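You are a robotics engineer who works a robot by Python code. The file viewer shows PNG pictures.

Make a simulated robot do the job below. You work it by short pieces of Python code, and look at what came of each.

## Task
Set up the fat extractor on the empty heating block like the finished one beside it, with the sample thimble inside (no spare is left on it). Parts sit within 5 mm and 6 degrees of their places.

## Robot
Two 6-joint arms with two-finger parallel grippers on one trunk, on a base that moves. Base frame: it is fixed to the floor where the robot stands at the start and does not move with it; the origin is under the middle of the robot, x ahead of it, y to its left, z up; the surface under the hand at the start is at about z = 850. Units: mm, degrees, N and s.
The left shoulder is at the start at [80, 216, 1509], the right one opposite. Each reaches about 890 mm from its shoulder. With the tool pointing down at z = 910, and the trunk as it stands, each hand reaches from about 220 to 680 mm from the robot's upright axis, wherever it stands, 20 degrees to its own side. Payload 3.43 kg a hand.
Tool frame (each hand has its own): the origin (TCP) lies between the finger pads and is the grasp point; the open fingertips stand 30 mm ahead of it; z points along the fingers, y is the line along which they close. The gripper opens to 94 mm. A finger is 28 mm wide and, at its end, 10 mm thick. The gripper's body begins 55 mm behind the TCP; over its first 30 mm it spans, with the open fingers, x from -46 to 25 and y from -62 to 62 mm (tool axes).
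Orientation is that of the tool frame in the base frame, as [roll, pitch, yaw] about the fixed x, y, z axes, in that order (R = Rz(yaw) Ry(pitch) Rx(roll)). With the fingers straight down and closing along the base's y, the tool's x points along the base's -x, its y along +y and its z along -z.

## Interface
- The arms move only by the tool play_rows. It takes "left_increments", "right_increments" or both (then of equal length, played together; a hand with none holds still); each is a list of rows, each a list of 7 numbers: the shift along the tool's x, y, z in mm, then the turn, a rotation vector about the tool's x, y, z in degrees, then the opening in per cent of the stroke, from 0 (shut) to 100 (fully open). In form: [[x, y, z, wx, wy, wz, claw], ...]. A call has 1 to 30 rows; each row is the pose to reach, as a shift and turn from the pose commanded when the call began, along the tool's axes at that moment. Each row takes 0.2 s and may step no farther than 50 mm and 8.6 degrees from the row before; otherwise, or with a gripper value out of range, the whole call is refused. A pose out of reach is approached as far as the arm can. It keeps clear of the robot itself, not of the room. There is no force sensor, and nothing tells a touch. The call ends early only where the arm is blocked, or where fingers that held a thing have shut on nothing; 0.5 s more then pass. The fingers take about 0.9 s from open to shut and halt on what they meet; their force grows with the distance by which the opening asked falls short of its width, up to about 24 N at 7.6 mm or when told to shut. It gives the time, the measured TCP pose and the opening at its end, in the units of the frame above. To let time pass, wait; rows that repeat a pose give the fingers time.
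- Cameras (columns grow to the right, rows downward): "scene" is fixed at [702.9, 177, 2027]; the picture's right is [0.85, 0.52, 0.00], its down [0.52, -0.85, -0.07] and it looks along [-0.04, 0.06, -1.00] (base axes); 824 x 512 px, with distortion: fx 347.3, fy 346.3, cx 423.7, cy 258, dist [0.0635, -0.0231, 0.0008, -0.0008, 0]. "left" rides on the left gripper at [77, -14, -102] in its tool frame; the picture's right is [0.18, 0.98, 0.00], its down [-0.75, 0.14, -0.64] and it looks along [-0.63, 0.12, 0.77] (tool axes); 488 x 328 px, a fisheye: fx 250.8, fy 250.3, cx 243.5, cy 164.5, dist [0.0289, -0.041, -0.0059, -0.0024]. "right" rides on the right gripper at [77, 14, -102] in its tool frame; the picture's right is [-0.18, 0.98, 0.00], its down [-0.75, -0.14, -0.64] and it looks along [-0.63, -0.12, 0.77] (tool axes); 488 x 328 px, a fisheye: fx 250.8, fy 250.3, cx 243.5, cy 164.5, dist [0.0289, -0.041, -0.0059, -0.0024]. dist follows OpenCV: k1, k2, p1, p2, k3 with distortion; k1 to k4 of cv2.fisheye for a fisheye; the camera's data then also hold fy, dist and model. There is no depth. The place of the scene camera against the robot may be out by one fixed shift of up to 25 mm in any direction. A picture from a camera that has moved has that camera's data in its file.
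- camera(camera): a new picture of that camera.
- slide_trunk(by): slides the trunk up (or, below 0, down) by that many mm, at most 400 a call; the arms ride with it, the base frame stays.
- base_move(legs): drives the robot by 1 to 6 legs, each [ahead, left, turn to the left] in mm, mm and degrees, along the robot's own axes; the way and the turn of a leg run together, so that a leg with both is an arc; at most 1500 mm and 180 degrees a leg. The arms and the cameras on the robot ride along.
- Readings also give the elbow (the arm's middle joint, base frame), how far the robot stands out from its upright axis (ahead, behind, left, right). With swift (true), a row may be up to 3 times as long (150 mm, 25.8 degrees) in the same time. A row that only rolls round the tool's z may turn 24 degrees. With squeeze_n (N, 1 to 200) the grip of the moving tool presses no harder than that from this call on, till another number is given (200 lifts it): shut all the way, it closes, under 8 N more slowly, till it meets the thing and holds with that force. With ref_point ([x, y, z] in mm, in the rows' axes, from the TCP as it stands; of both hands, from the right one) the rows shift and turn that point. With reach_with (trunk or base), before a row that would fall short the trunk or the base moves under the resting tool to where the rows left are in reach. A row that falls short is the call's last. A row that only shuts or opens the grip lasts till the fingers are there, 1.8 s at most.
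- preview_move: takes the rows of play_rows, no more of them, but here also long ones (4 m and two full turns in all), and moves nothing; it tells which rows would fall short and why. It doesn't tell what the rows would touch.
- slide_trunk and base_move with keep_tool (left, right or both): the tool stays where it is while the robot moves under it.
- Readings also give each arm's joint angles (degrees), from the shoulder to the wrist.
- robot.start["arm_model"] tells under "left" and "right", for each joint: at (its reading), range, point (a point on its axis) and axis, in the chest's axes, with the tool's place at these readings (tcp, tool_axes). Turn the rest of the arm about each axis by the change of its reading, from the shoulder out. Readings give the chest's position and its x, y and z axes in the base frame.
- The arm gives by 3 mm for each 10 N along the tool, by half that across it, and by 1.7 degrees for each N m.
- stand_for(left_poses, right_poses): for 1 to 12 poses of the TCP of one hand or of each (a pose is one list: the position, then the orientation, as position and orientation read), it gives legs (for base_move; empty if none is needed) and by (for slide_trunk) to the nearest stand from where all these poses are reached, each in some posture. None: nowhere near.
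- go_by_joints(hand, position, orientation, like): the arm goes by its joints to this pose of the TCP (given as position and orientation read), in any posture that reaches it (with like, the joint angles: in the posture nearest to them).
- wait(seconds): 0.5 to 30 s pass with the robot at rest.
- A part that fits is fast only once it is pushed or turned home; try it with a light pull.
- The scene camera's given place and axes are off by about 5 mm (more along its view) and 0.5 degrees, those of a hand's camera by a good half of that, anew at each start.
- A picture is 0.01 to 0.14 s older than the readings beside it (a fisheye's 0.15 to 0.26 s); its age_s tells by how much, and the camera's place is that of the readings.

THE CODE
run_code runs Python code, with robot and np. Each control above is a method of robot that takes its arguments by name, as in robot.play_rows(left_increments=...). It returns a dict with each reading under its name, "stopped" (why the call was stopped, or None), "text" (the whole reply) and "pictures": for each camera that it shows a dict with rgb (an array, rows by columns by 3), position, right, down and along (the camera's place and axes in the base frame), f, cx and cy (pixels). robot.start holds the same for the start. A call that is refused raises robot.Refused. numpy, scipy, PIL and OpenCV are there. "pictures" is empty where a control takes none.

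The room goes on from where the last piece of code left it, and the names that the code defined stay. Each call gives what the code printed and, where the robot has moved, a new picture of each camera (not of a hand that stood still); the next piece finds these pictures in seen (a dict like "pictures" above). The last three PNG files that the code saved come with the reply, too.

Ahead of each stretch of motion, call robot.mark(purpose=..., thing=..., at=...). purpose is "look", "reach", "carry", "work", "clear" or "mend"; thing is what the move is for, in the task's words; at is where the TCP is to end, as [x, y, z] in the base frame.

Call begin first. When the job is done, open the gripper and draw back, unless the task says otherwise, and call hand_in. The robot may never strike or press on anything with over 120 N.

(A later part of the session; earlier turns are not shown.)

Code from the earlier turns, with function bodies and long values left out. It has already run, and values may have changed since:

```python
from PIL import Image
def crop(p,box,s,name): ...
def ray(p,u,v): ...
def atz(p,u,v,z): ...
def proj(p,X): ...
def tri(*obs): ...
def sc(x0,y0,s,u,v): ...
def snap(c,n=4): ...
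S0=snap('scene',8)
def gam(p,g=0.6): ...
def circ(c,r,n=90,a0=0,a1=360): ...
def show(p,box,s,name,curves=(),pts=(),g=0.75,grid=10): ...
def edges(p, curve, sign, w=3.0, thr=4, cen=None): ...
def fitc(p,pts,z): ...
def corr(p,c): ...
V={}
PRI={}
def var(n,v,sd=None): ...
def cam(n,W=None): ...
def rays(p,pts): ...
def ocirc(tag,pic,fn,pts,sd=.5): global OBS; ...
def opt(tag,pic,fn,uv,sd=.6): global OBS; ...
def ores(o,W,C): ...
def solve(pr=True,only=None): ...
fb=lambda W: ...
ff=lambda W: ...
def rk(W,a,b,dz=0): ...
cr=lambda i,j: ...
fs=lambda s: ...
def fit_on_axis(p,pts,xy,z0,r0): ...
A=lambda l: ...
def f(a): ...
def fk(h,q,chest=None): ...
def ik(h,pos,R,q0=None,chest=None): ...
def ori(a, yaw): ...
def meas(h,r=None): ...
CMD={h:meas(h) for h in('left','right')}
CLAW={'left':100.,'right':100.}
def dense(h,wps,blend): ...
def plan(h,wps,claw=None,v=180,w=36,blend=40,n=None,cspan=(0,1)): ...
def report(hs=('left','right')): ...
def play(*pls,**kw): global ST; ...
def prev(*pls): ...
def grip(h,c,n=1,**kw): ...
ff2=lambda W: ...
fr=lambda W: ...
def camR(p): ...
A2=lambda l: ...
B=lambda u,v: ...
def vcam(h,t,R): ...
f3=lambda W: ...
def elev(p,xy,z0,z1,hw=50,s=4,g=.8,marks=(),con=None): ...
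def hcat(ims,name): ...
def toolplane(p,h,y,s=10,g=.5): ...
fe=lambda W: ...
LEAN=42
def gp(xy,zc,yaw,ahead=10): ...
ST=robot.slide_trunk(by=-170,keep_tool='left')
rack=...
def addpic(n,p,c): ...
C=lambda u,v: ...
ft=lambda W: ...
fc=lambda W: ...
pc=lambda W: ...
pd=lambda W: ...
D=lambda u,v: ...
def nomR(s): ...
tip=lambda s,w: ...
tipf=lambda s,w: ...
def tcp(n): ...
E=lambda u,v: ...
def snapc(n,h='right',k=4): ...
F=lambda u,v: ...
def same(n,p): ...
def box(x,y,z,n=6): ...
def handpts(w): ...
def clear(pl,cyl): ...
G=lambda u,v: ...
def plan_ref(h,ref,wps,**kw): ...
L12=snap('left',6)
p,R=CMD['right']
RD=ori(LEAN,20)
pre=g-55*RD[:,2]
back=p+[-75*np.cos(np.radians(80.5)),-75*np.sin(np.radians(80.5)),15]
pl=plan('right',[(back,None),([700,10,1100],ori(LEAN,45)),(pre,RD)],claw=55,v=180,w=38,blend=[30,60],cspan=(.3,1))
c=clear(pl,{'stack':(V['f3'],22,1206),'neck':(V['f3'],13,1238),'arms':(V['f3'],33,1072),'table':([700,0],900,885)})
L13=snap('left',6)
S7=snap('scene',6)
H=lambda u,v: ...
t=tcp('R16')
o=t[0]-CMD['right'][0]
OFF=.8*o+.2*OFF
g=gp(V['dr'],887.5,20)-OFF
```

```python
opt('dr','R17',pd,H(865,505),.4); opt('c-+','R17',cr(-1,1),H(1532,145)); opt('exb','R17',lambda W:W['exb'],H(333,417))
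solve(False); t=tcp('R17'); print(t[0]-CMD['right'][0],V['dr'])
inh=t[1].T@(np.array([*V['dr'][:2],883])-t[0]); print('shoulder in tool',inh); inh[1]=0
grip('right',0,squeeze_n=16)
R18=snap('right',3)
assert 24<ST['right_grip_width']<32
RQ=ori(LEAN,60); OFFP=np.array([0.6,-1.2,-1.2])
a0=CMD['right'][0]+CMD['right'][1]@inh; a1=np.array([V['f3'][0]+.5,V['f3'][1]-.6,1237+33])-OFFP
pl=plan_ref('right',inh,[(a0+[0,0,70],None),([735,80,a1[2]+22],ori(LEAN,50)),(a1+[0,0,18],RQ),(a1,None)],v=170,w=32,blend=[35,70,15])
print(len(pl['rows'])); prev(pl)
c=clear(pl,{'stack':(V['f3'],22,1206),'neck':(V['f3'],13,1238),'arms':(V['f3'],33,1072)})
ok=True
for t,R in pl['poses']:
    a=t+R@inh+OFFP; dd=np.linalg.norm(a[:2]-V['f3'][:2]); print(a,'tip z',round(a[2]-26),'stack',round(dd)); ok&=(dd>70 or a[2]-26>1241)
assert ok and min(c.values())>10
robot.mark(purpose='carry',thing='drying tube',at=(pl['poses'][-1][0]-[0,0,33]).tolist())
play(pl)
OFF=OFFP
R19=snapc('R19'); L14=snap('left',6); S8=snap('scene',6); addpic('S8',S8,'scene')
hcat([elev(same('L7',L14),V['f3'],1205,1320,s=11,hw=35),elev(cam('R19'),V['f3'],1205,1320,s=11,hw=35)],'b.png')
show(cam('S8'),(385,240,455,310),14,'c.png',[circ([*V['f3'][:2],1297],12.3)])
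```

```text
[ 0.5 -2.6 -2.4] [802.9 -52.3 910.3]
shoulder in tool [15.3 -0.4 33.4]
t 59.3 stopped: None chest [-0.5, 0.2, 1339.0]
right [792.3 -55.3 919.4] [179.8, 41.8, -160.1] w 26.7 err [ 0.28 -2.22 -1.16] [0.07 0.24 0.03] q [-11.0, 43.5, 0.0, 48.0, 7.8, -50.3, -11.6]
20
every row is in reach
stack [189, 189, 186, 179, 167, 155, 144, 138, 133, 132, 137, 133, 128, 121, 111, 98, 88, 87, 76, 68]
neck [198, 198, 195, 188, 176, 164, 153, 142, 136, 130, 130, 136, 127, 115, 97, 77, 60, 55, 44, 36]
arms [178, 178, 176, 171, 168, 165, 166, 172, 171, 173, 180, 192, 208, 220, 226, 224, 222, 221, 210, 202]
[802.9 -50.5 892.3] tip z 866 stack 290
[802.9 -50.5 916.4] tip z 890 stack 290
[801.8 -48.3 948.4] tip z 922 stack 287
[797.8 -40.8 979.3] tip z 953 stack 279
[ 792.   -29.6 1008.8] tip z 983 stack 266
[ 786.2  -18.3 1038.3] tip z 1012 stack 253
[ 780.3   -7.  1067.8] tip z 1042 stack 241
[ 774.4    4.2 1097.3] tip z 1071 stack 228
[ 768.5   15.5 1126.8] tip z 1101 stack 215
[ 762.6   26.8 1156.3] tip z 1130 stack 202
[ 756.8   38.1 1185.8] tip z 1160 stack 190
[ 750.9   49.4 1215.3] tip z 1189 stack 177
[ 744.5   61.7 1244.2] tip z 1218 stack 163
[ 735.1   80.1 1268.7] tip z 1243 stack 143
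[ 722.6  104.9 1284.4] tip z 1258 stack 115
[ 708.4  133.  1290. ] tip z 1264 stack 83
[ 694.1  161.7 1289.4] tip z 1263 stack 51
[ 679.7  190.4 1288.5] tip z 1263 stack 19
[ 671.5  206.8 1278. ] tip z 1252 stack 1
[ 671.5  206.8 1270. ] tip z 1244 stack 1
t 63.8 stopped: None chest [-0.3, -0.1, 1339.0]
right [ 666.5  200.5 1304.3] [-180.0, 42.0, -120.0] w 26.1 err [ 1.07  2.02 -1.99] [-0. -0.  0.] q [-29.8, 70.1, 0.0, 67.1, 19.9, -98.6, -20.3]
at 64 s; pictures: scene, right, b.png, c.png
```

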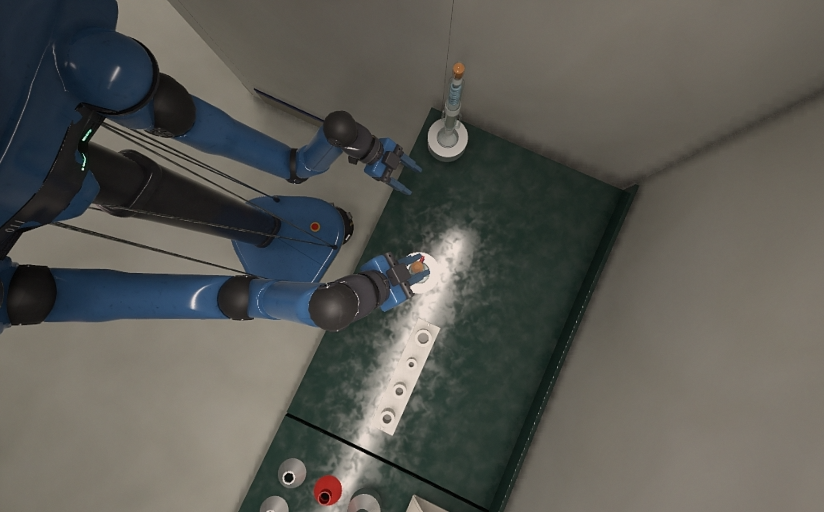

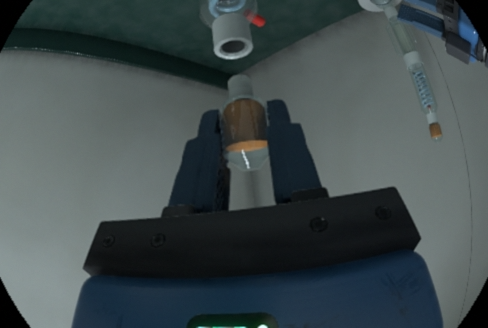

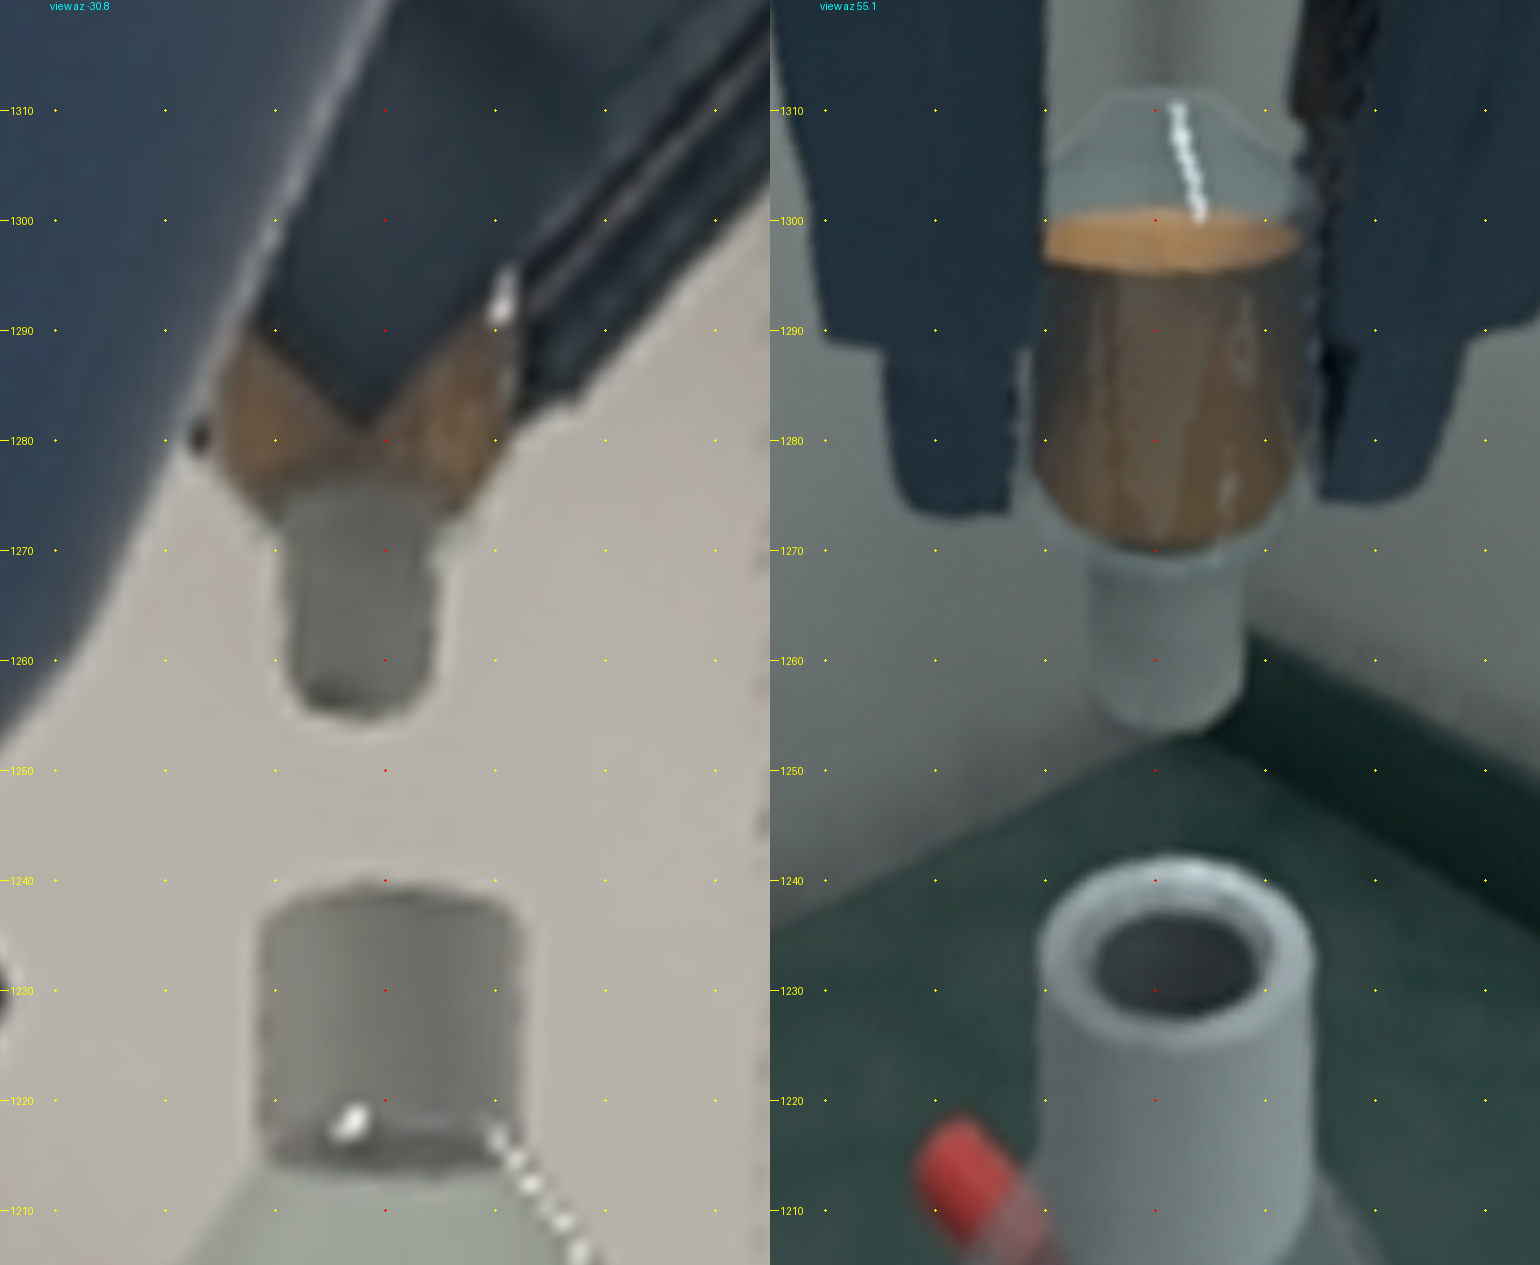

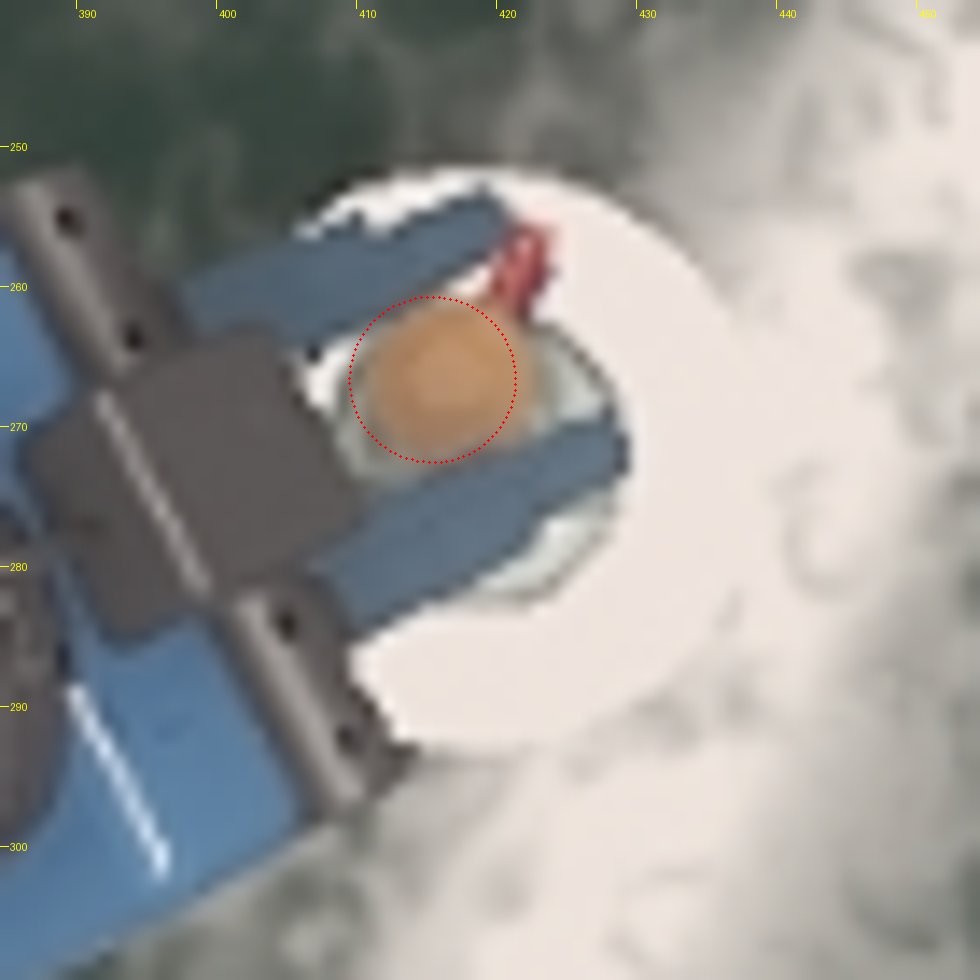

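```python
play(plan('right',[(CMD['right'][0]+[-0.95,-2.75,-15.5],None)],v=45))
R20=snapc('R20'); L15=snap('left',6)
hcat([elev(same('L7',L15),V['f3'],1205,1300,s=12,hw=30),elev(cam('R20'),V['f3'],1205,1300,s=12,hw=30)],'b.png')
```

```text
t 65.0 stopped: None chest [-0.5, 0.2, 1339.0]
right [ 665.7  195.  1289.7] [-180.0, 42.0, -120.0] w 26.1 err [ 1.22 -0.73 -1.09] [-0. -0.  0.] q [-29.5, 67.5, 0.0, 69.5, 20.1, -98.6, -20.5]
at 65 s; pictures: scene, right, b.png
```

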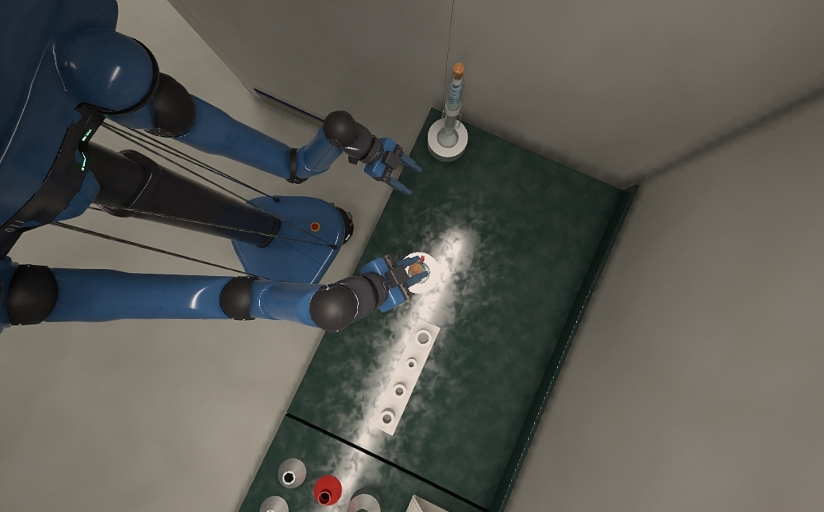

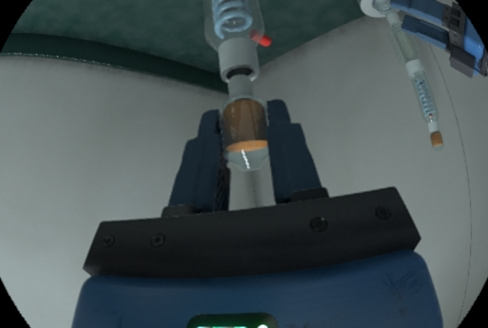

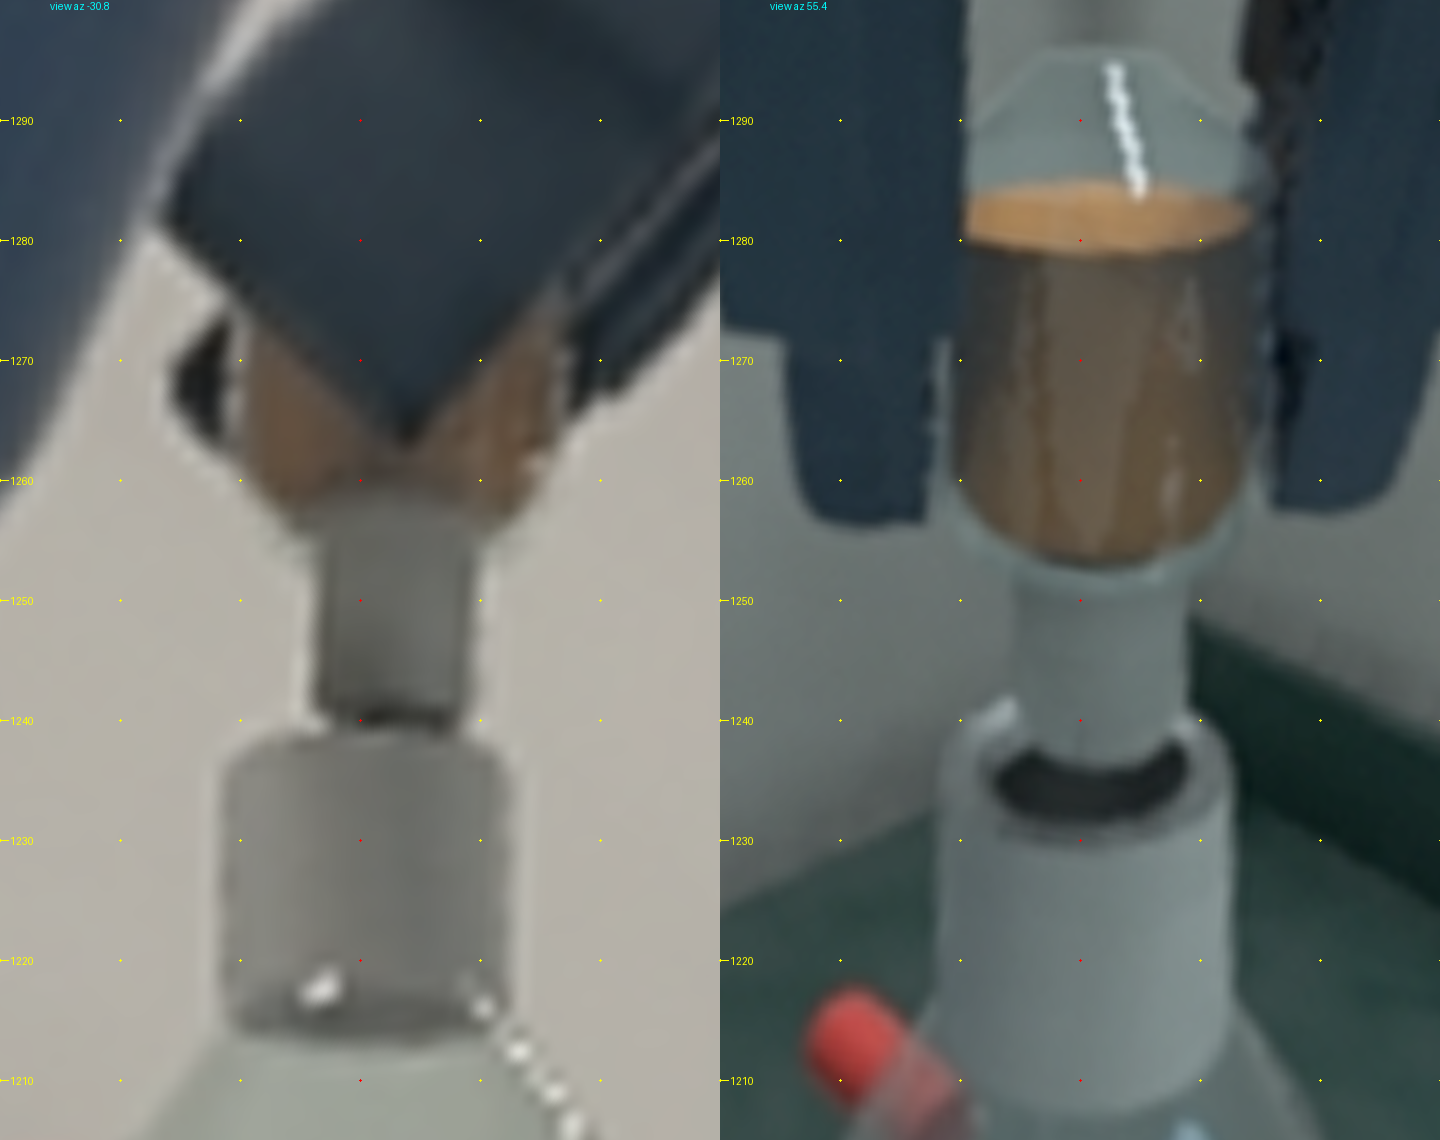

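```python
p=CMD['right'][0]+[0.6,1.15,0]
play(plan('right',[(p-[0,0,1.2],None),(p-[0,0,18.7],None)],v=16,blend=.5))
R21=snapc('R21'); L16=snap('left',6)
hcat([elev(same('L7',L16),V['f3'],1205,1290,s=11,hw=27),elev(cam('R21'),V['f3'],1205,1290,s=11,hw=27),elev(cam('L6'),V['ref'],1205,1290,s=11,hw=27)],'b.png')
```

```text
t 67.1 stopped: None chest [-0.5, 0.3, 1339.0]
right [ 666.1  196.8 1270.4] [-180.0, 42.0, -120.0] w 26.1 err [ 1.02 -0.08 -1.69] [-0. -0.  0.] q [-29.5, 65.5, 0.0, 70.0, 20.0, -97.1, -21.0]
at 67 s; pictures: scene, right, b.png
```

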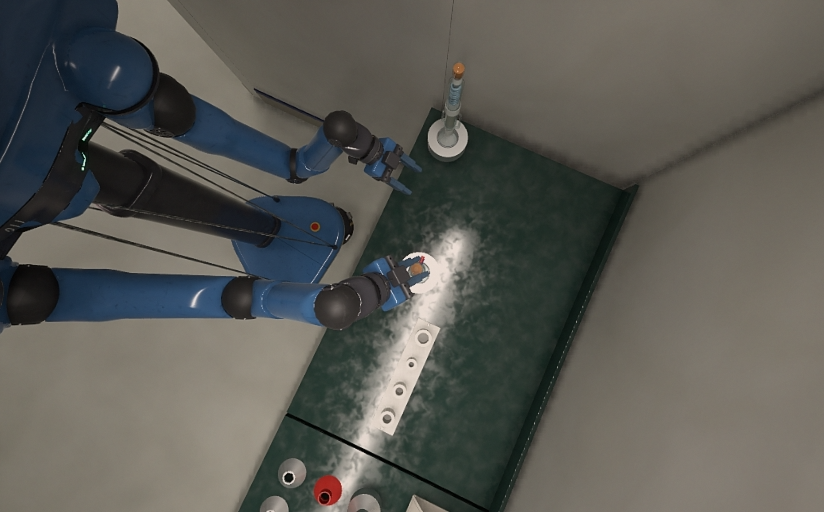

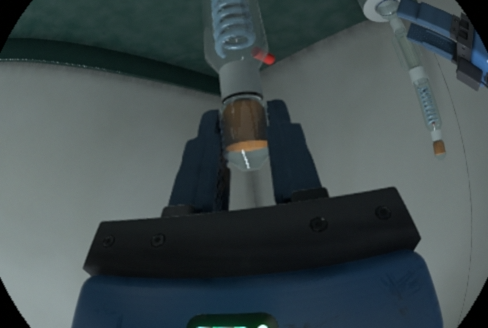

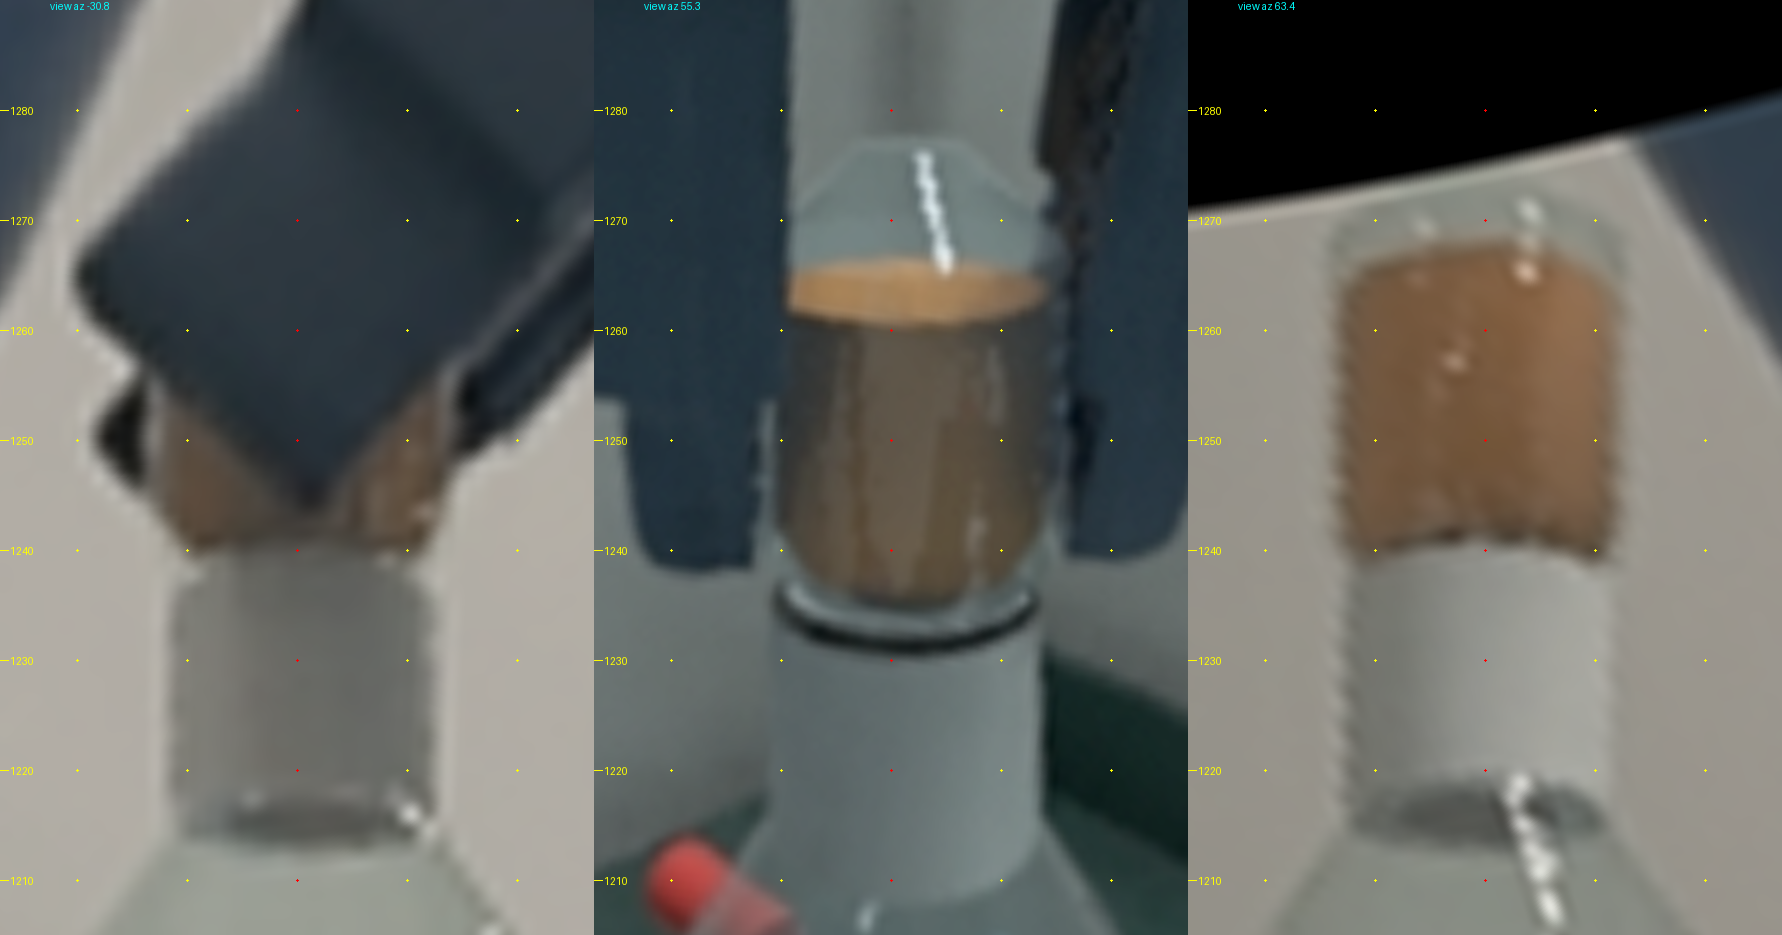

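```python
play(plan('right',[(CMD['right'][0]-[0,0,1.0],None)],n=1))
p,R=CMD['right']; u=np.array([np.cos(np.radians(60)),np.sin(np.radians(60)),0]); end=p-170*u+[0,0,10]
robot.mark(purpose='clear',thing='drying tube',at=end.tolist())
grip('right',60)
pl=plan('right',[(end,None)],claw=100,v=150); prev(pl); play(pl)
R22=snapc('R22',k=6); L17=snap('left',6); S9=snap('scene',6); addpic('S9',S9,'scene')
hcat([elev(same('L7',L17),V['f3'],890,1290,s=3.2,hw=50),elev(cam('R22'),V['f3'],890,1290,s=3.2,hw=50),elev(same('L7',L17),V['ref'],890,1290,s=3.2,hw=50)],'a.png')
show(cam('S9'),(385,240,455,310),14,'b.png',[circ([*V['blk'][:2],1264],12.3),circ(*fb(V))])
Image.fromarray(np.clip(np.abs(S9['rgb'].astype(int)-S0['rgb'])*4,0,255).astype(np.uint8)).resize((1648,1024)).save('c.png')
```

```text
t 67.7 stopped: None chest [-0.5, 0.3, 1339.0]
right [ 666.8  194.9 1269.7] [-180.0, 42.0, -120.0] w 26.1 err [ 1.72 -1.98 -1.39] [-0. -0.  0.] q [-29.5, 65.5, 0.0, 69.8, 20.0, -97.0, -21.1]
t 68.4 stopped: None chest [-0.6, 0.2, 1339.0]
right [ 666.6  194.7 1269.9] [180.0, 42.0, -120.0] w 56.2 err [ 1.52 -2.18 -1.19] [-0.  0.  0.] q [-29.5, 65.5, 0.0, 69.9, 20.0, -97.0, -21.1]
right hand would fall short: row 6, 7, 8 (row 6: joint 5 at its end (1 is at the shoulder); short by 20.0 mm and 0.0 degrees; the last pose is in reach with the trunk moved by 100.0 mm; with reach_with the robot looks for a place from which the rows are in reach)
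t 70.1 stopped: None chest [-0.4, 0.5, 1339.0]
right [ 604.2   90.6 1273.5] [-179.7, 42.1, -120.2] w 87.1 err [24.12 40.95 -7.59] [-0.03 -0.24 -0.4 ] q [-22.4, 54.6, 0.0, 99.0, 26.6, -115.1, -17.5]
at 70 s; pictures: scene, right, a.png, b.png, c.png
```

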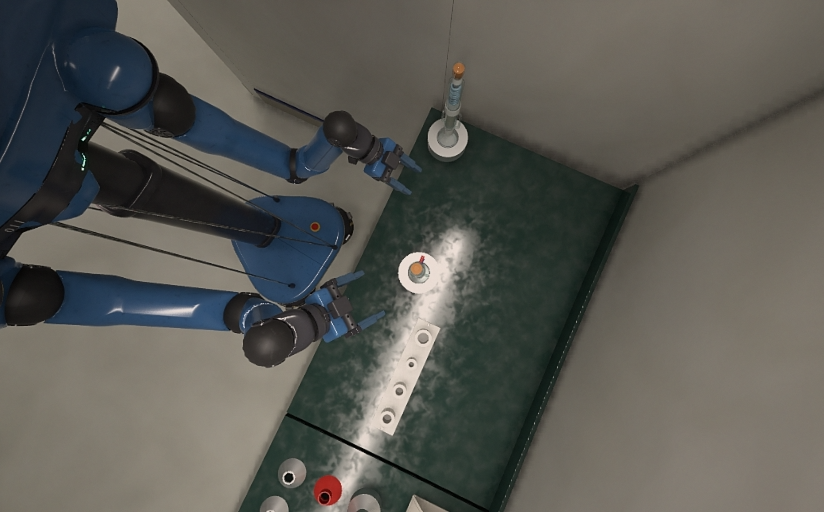

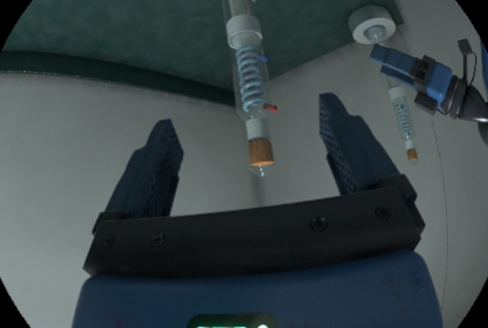

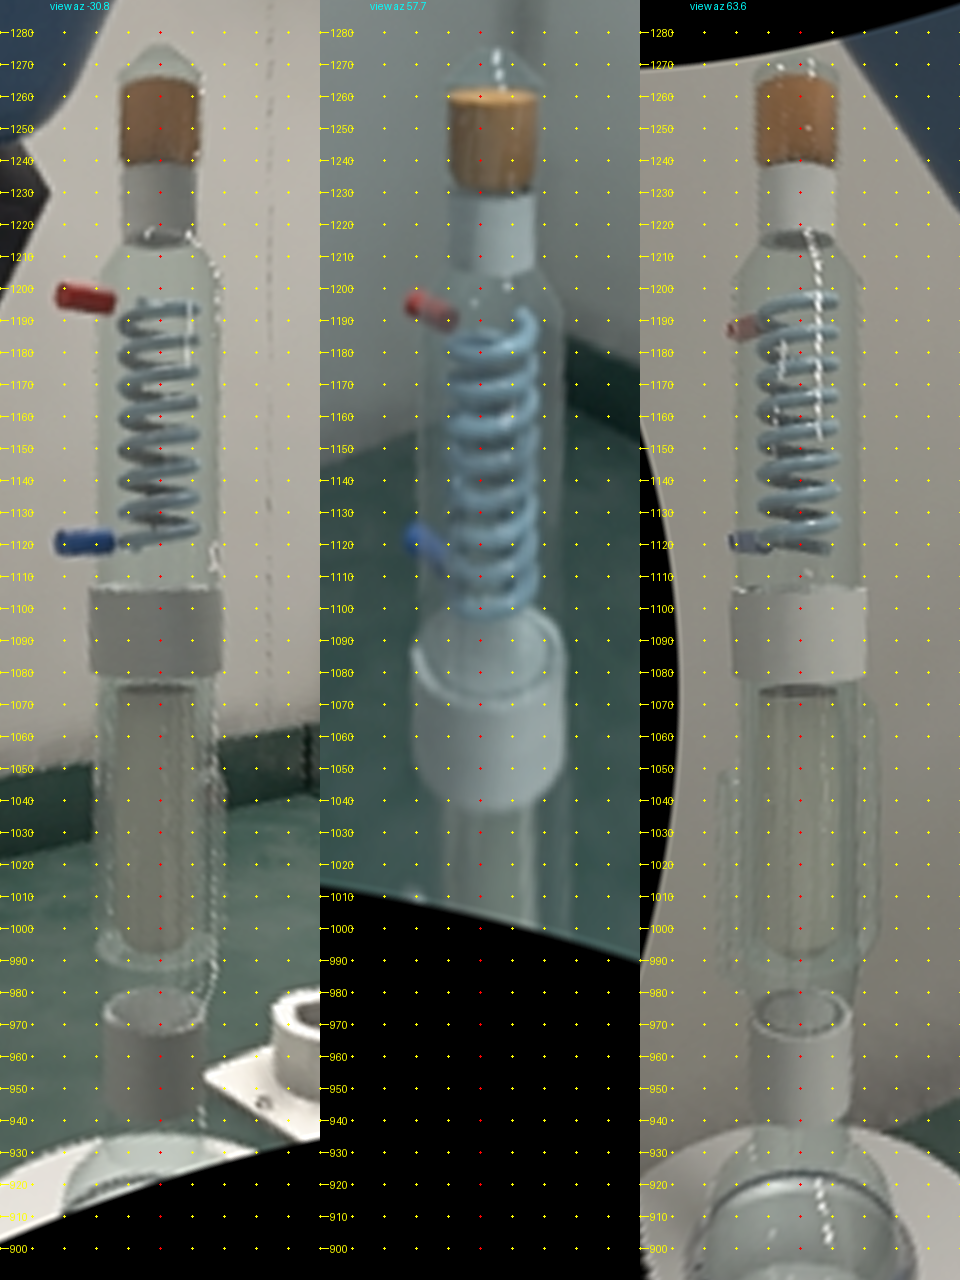

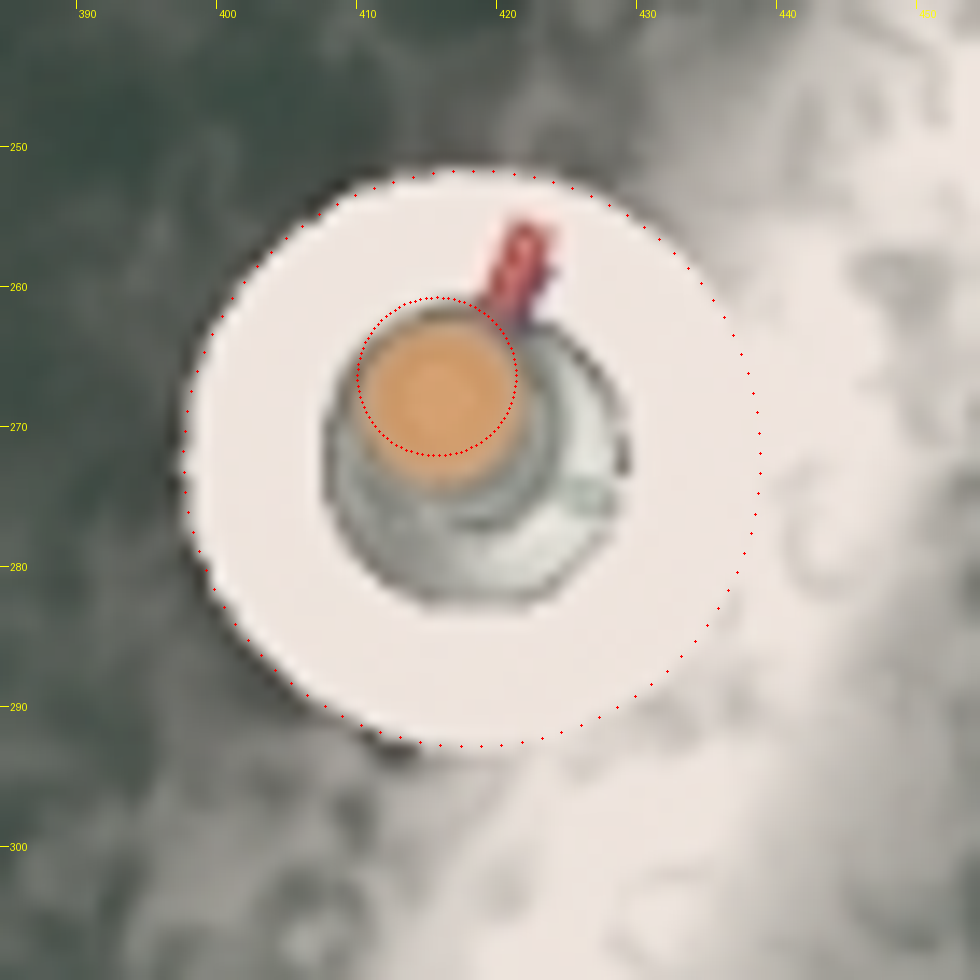

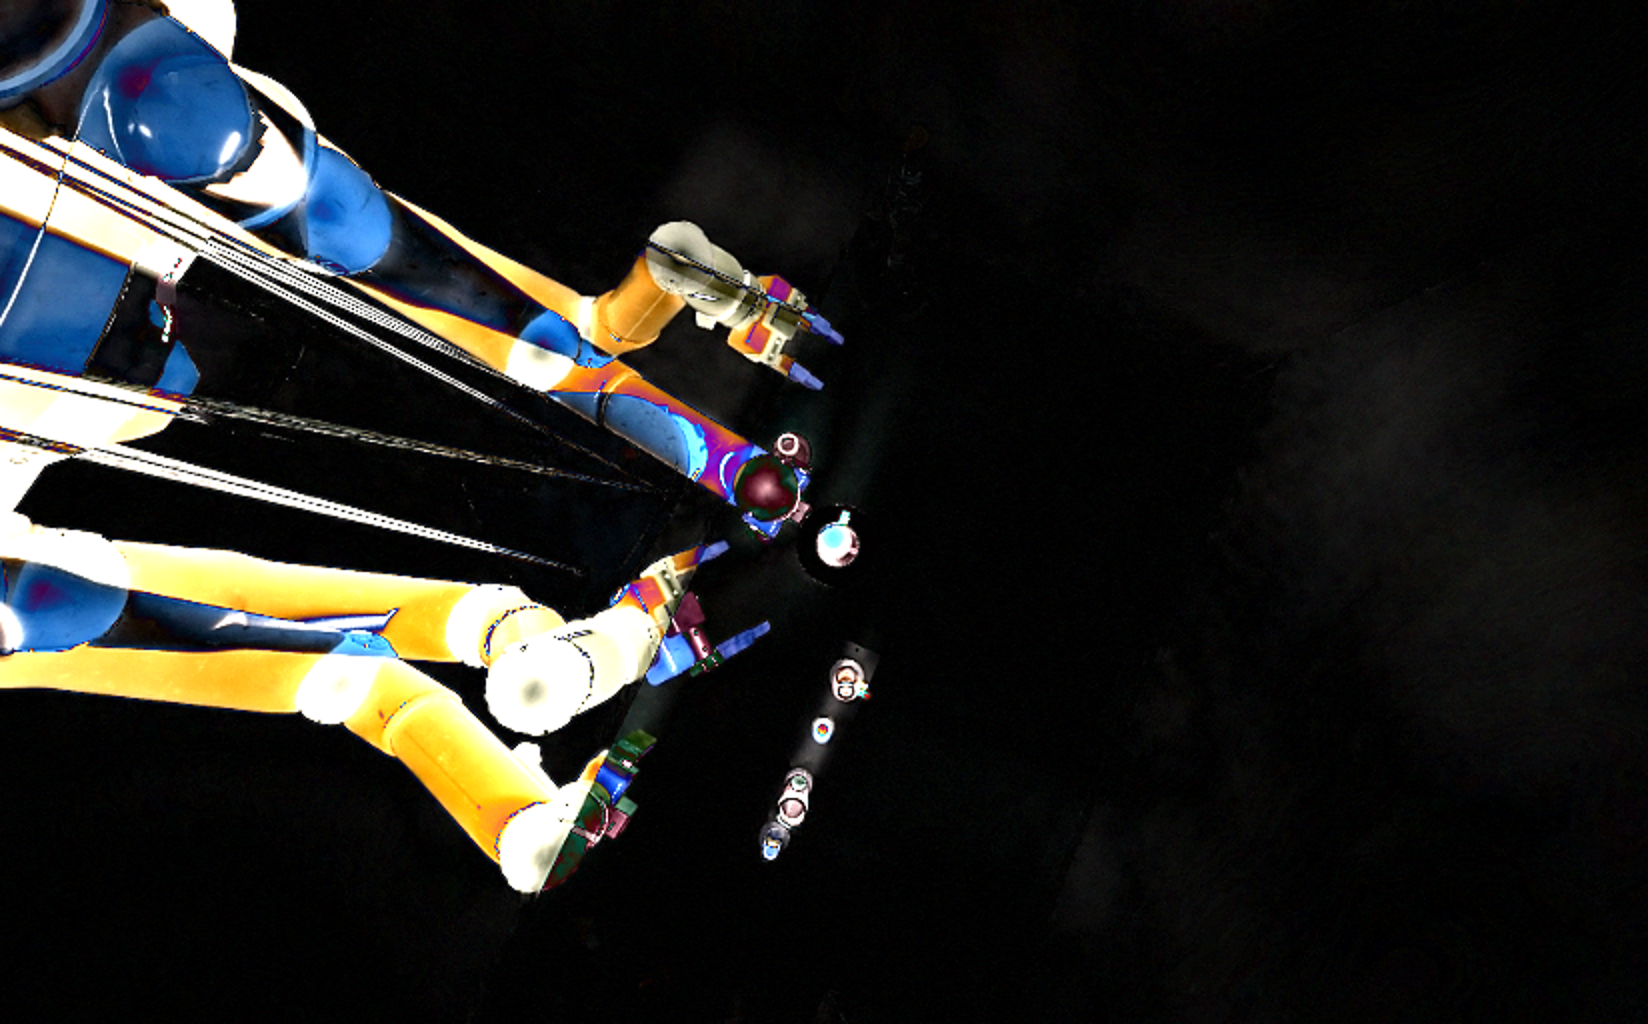

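```python
Sf=snap('scene',6); Lf=snap('left',6); Rf=snap('right',6); cR=corr(Rf,V['right'])
print('change since last picture',np.abs(Sf['rgb'][245:300,390:445].astype(float)-S9['rgb'][245:300,390:445]).mean())
def centroid(p,box,fn):
    a=p['rgb'][box[1]:box[3],box[0]:box[2]].astype(float); m=fn(a); v,u=np.nonzero(m); return u.mean()+box[0],v.mean()+box[1]
top=atz(cam('S9'),*centroid(Sf,(408,260,424,277),lambda a:(a[...,0]-a[...,2]>60)&(a[...,1]-a[...,2]>20)),1257)
red=atz(cam('S9'),*centroid(Sf,(416,252,428,261),lambda a:(a[...,0]-a[...,1]>50)&(a[...,1]-a[...,2]<15)),1195)
print('top minus block axis',top[:2]-V['blk'][:2],'nipple heading',np.degrees(np.arctan2(*(red-top)[1::-1])))
hcat([elev(same('L7',Lf),V['f3'],890,1290,s=3.2,hw=50),elev(cR,V['f3'],890,1290,s=3.2,hw=50),elev(same('L7',Lf),V['ref'],890,1290,s=3.2,hw=50)],'a.png')
```

```text
change since last picture 0.34203856749311295
top minus block axis [ 2.  -2.5] nipple heading 97.5614379033013
at 70 s; pictures: a.png
```

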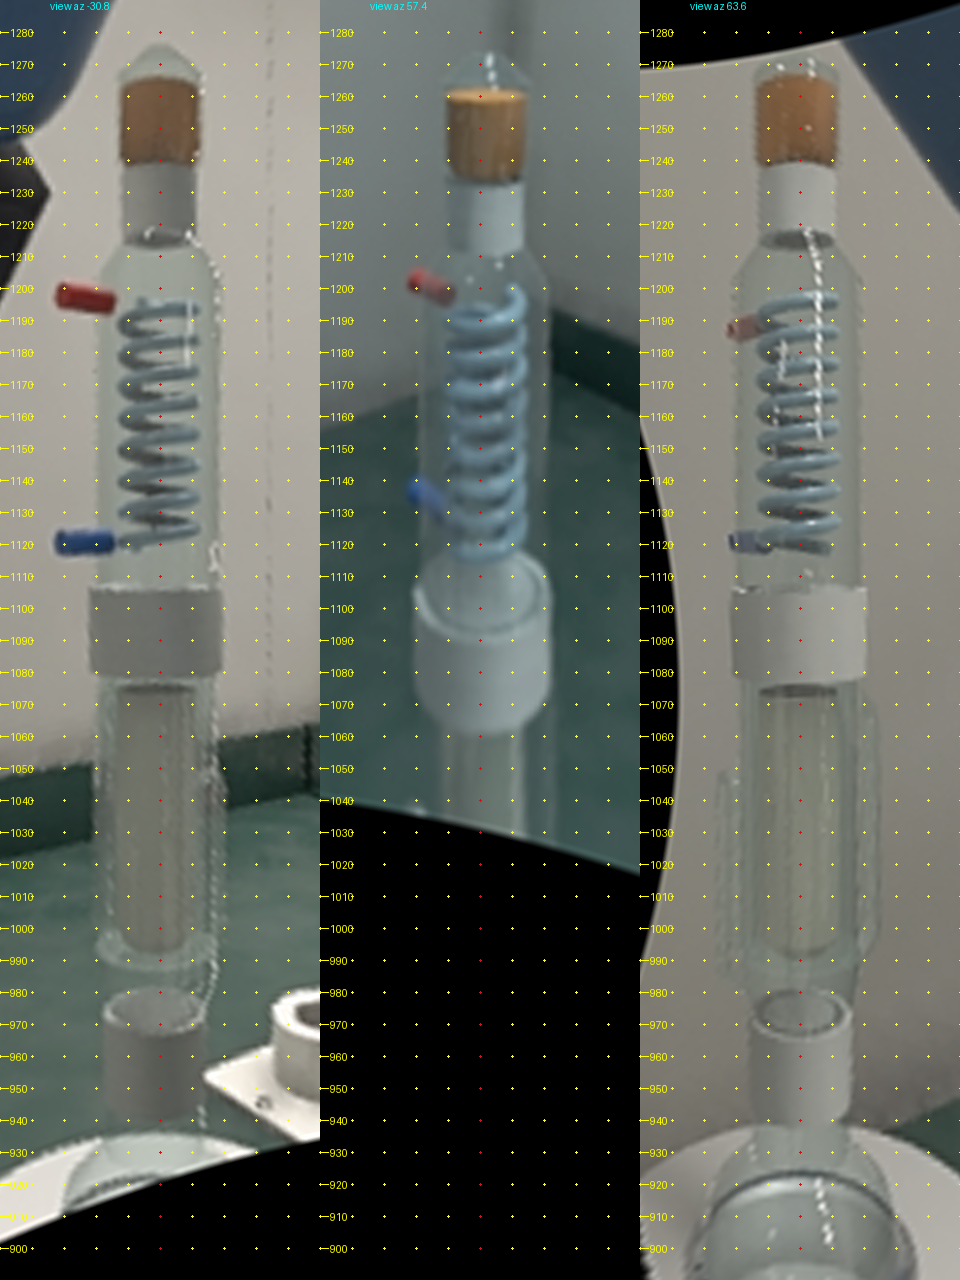

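Request:
hand_in()

```text
Handed in.
```

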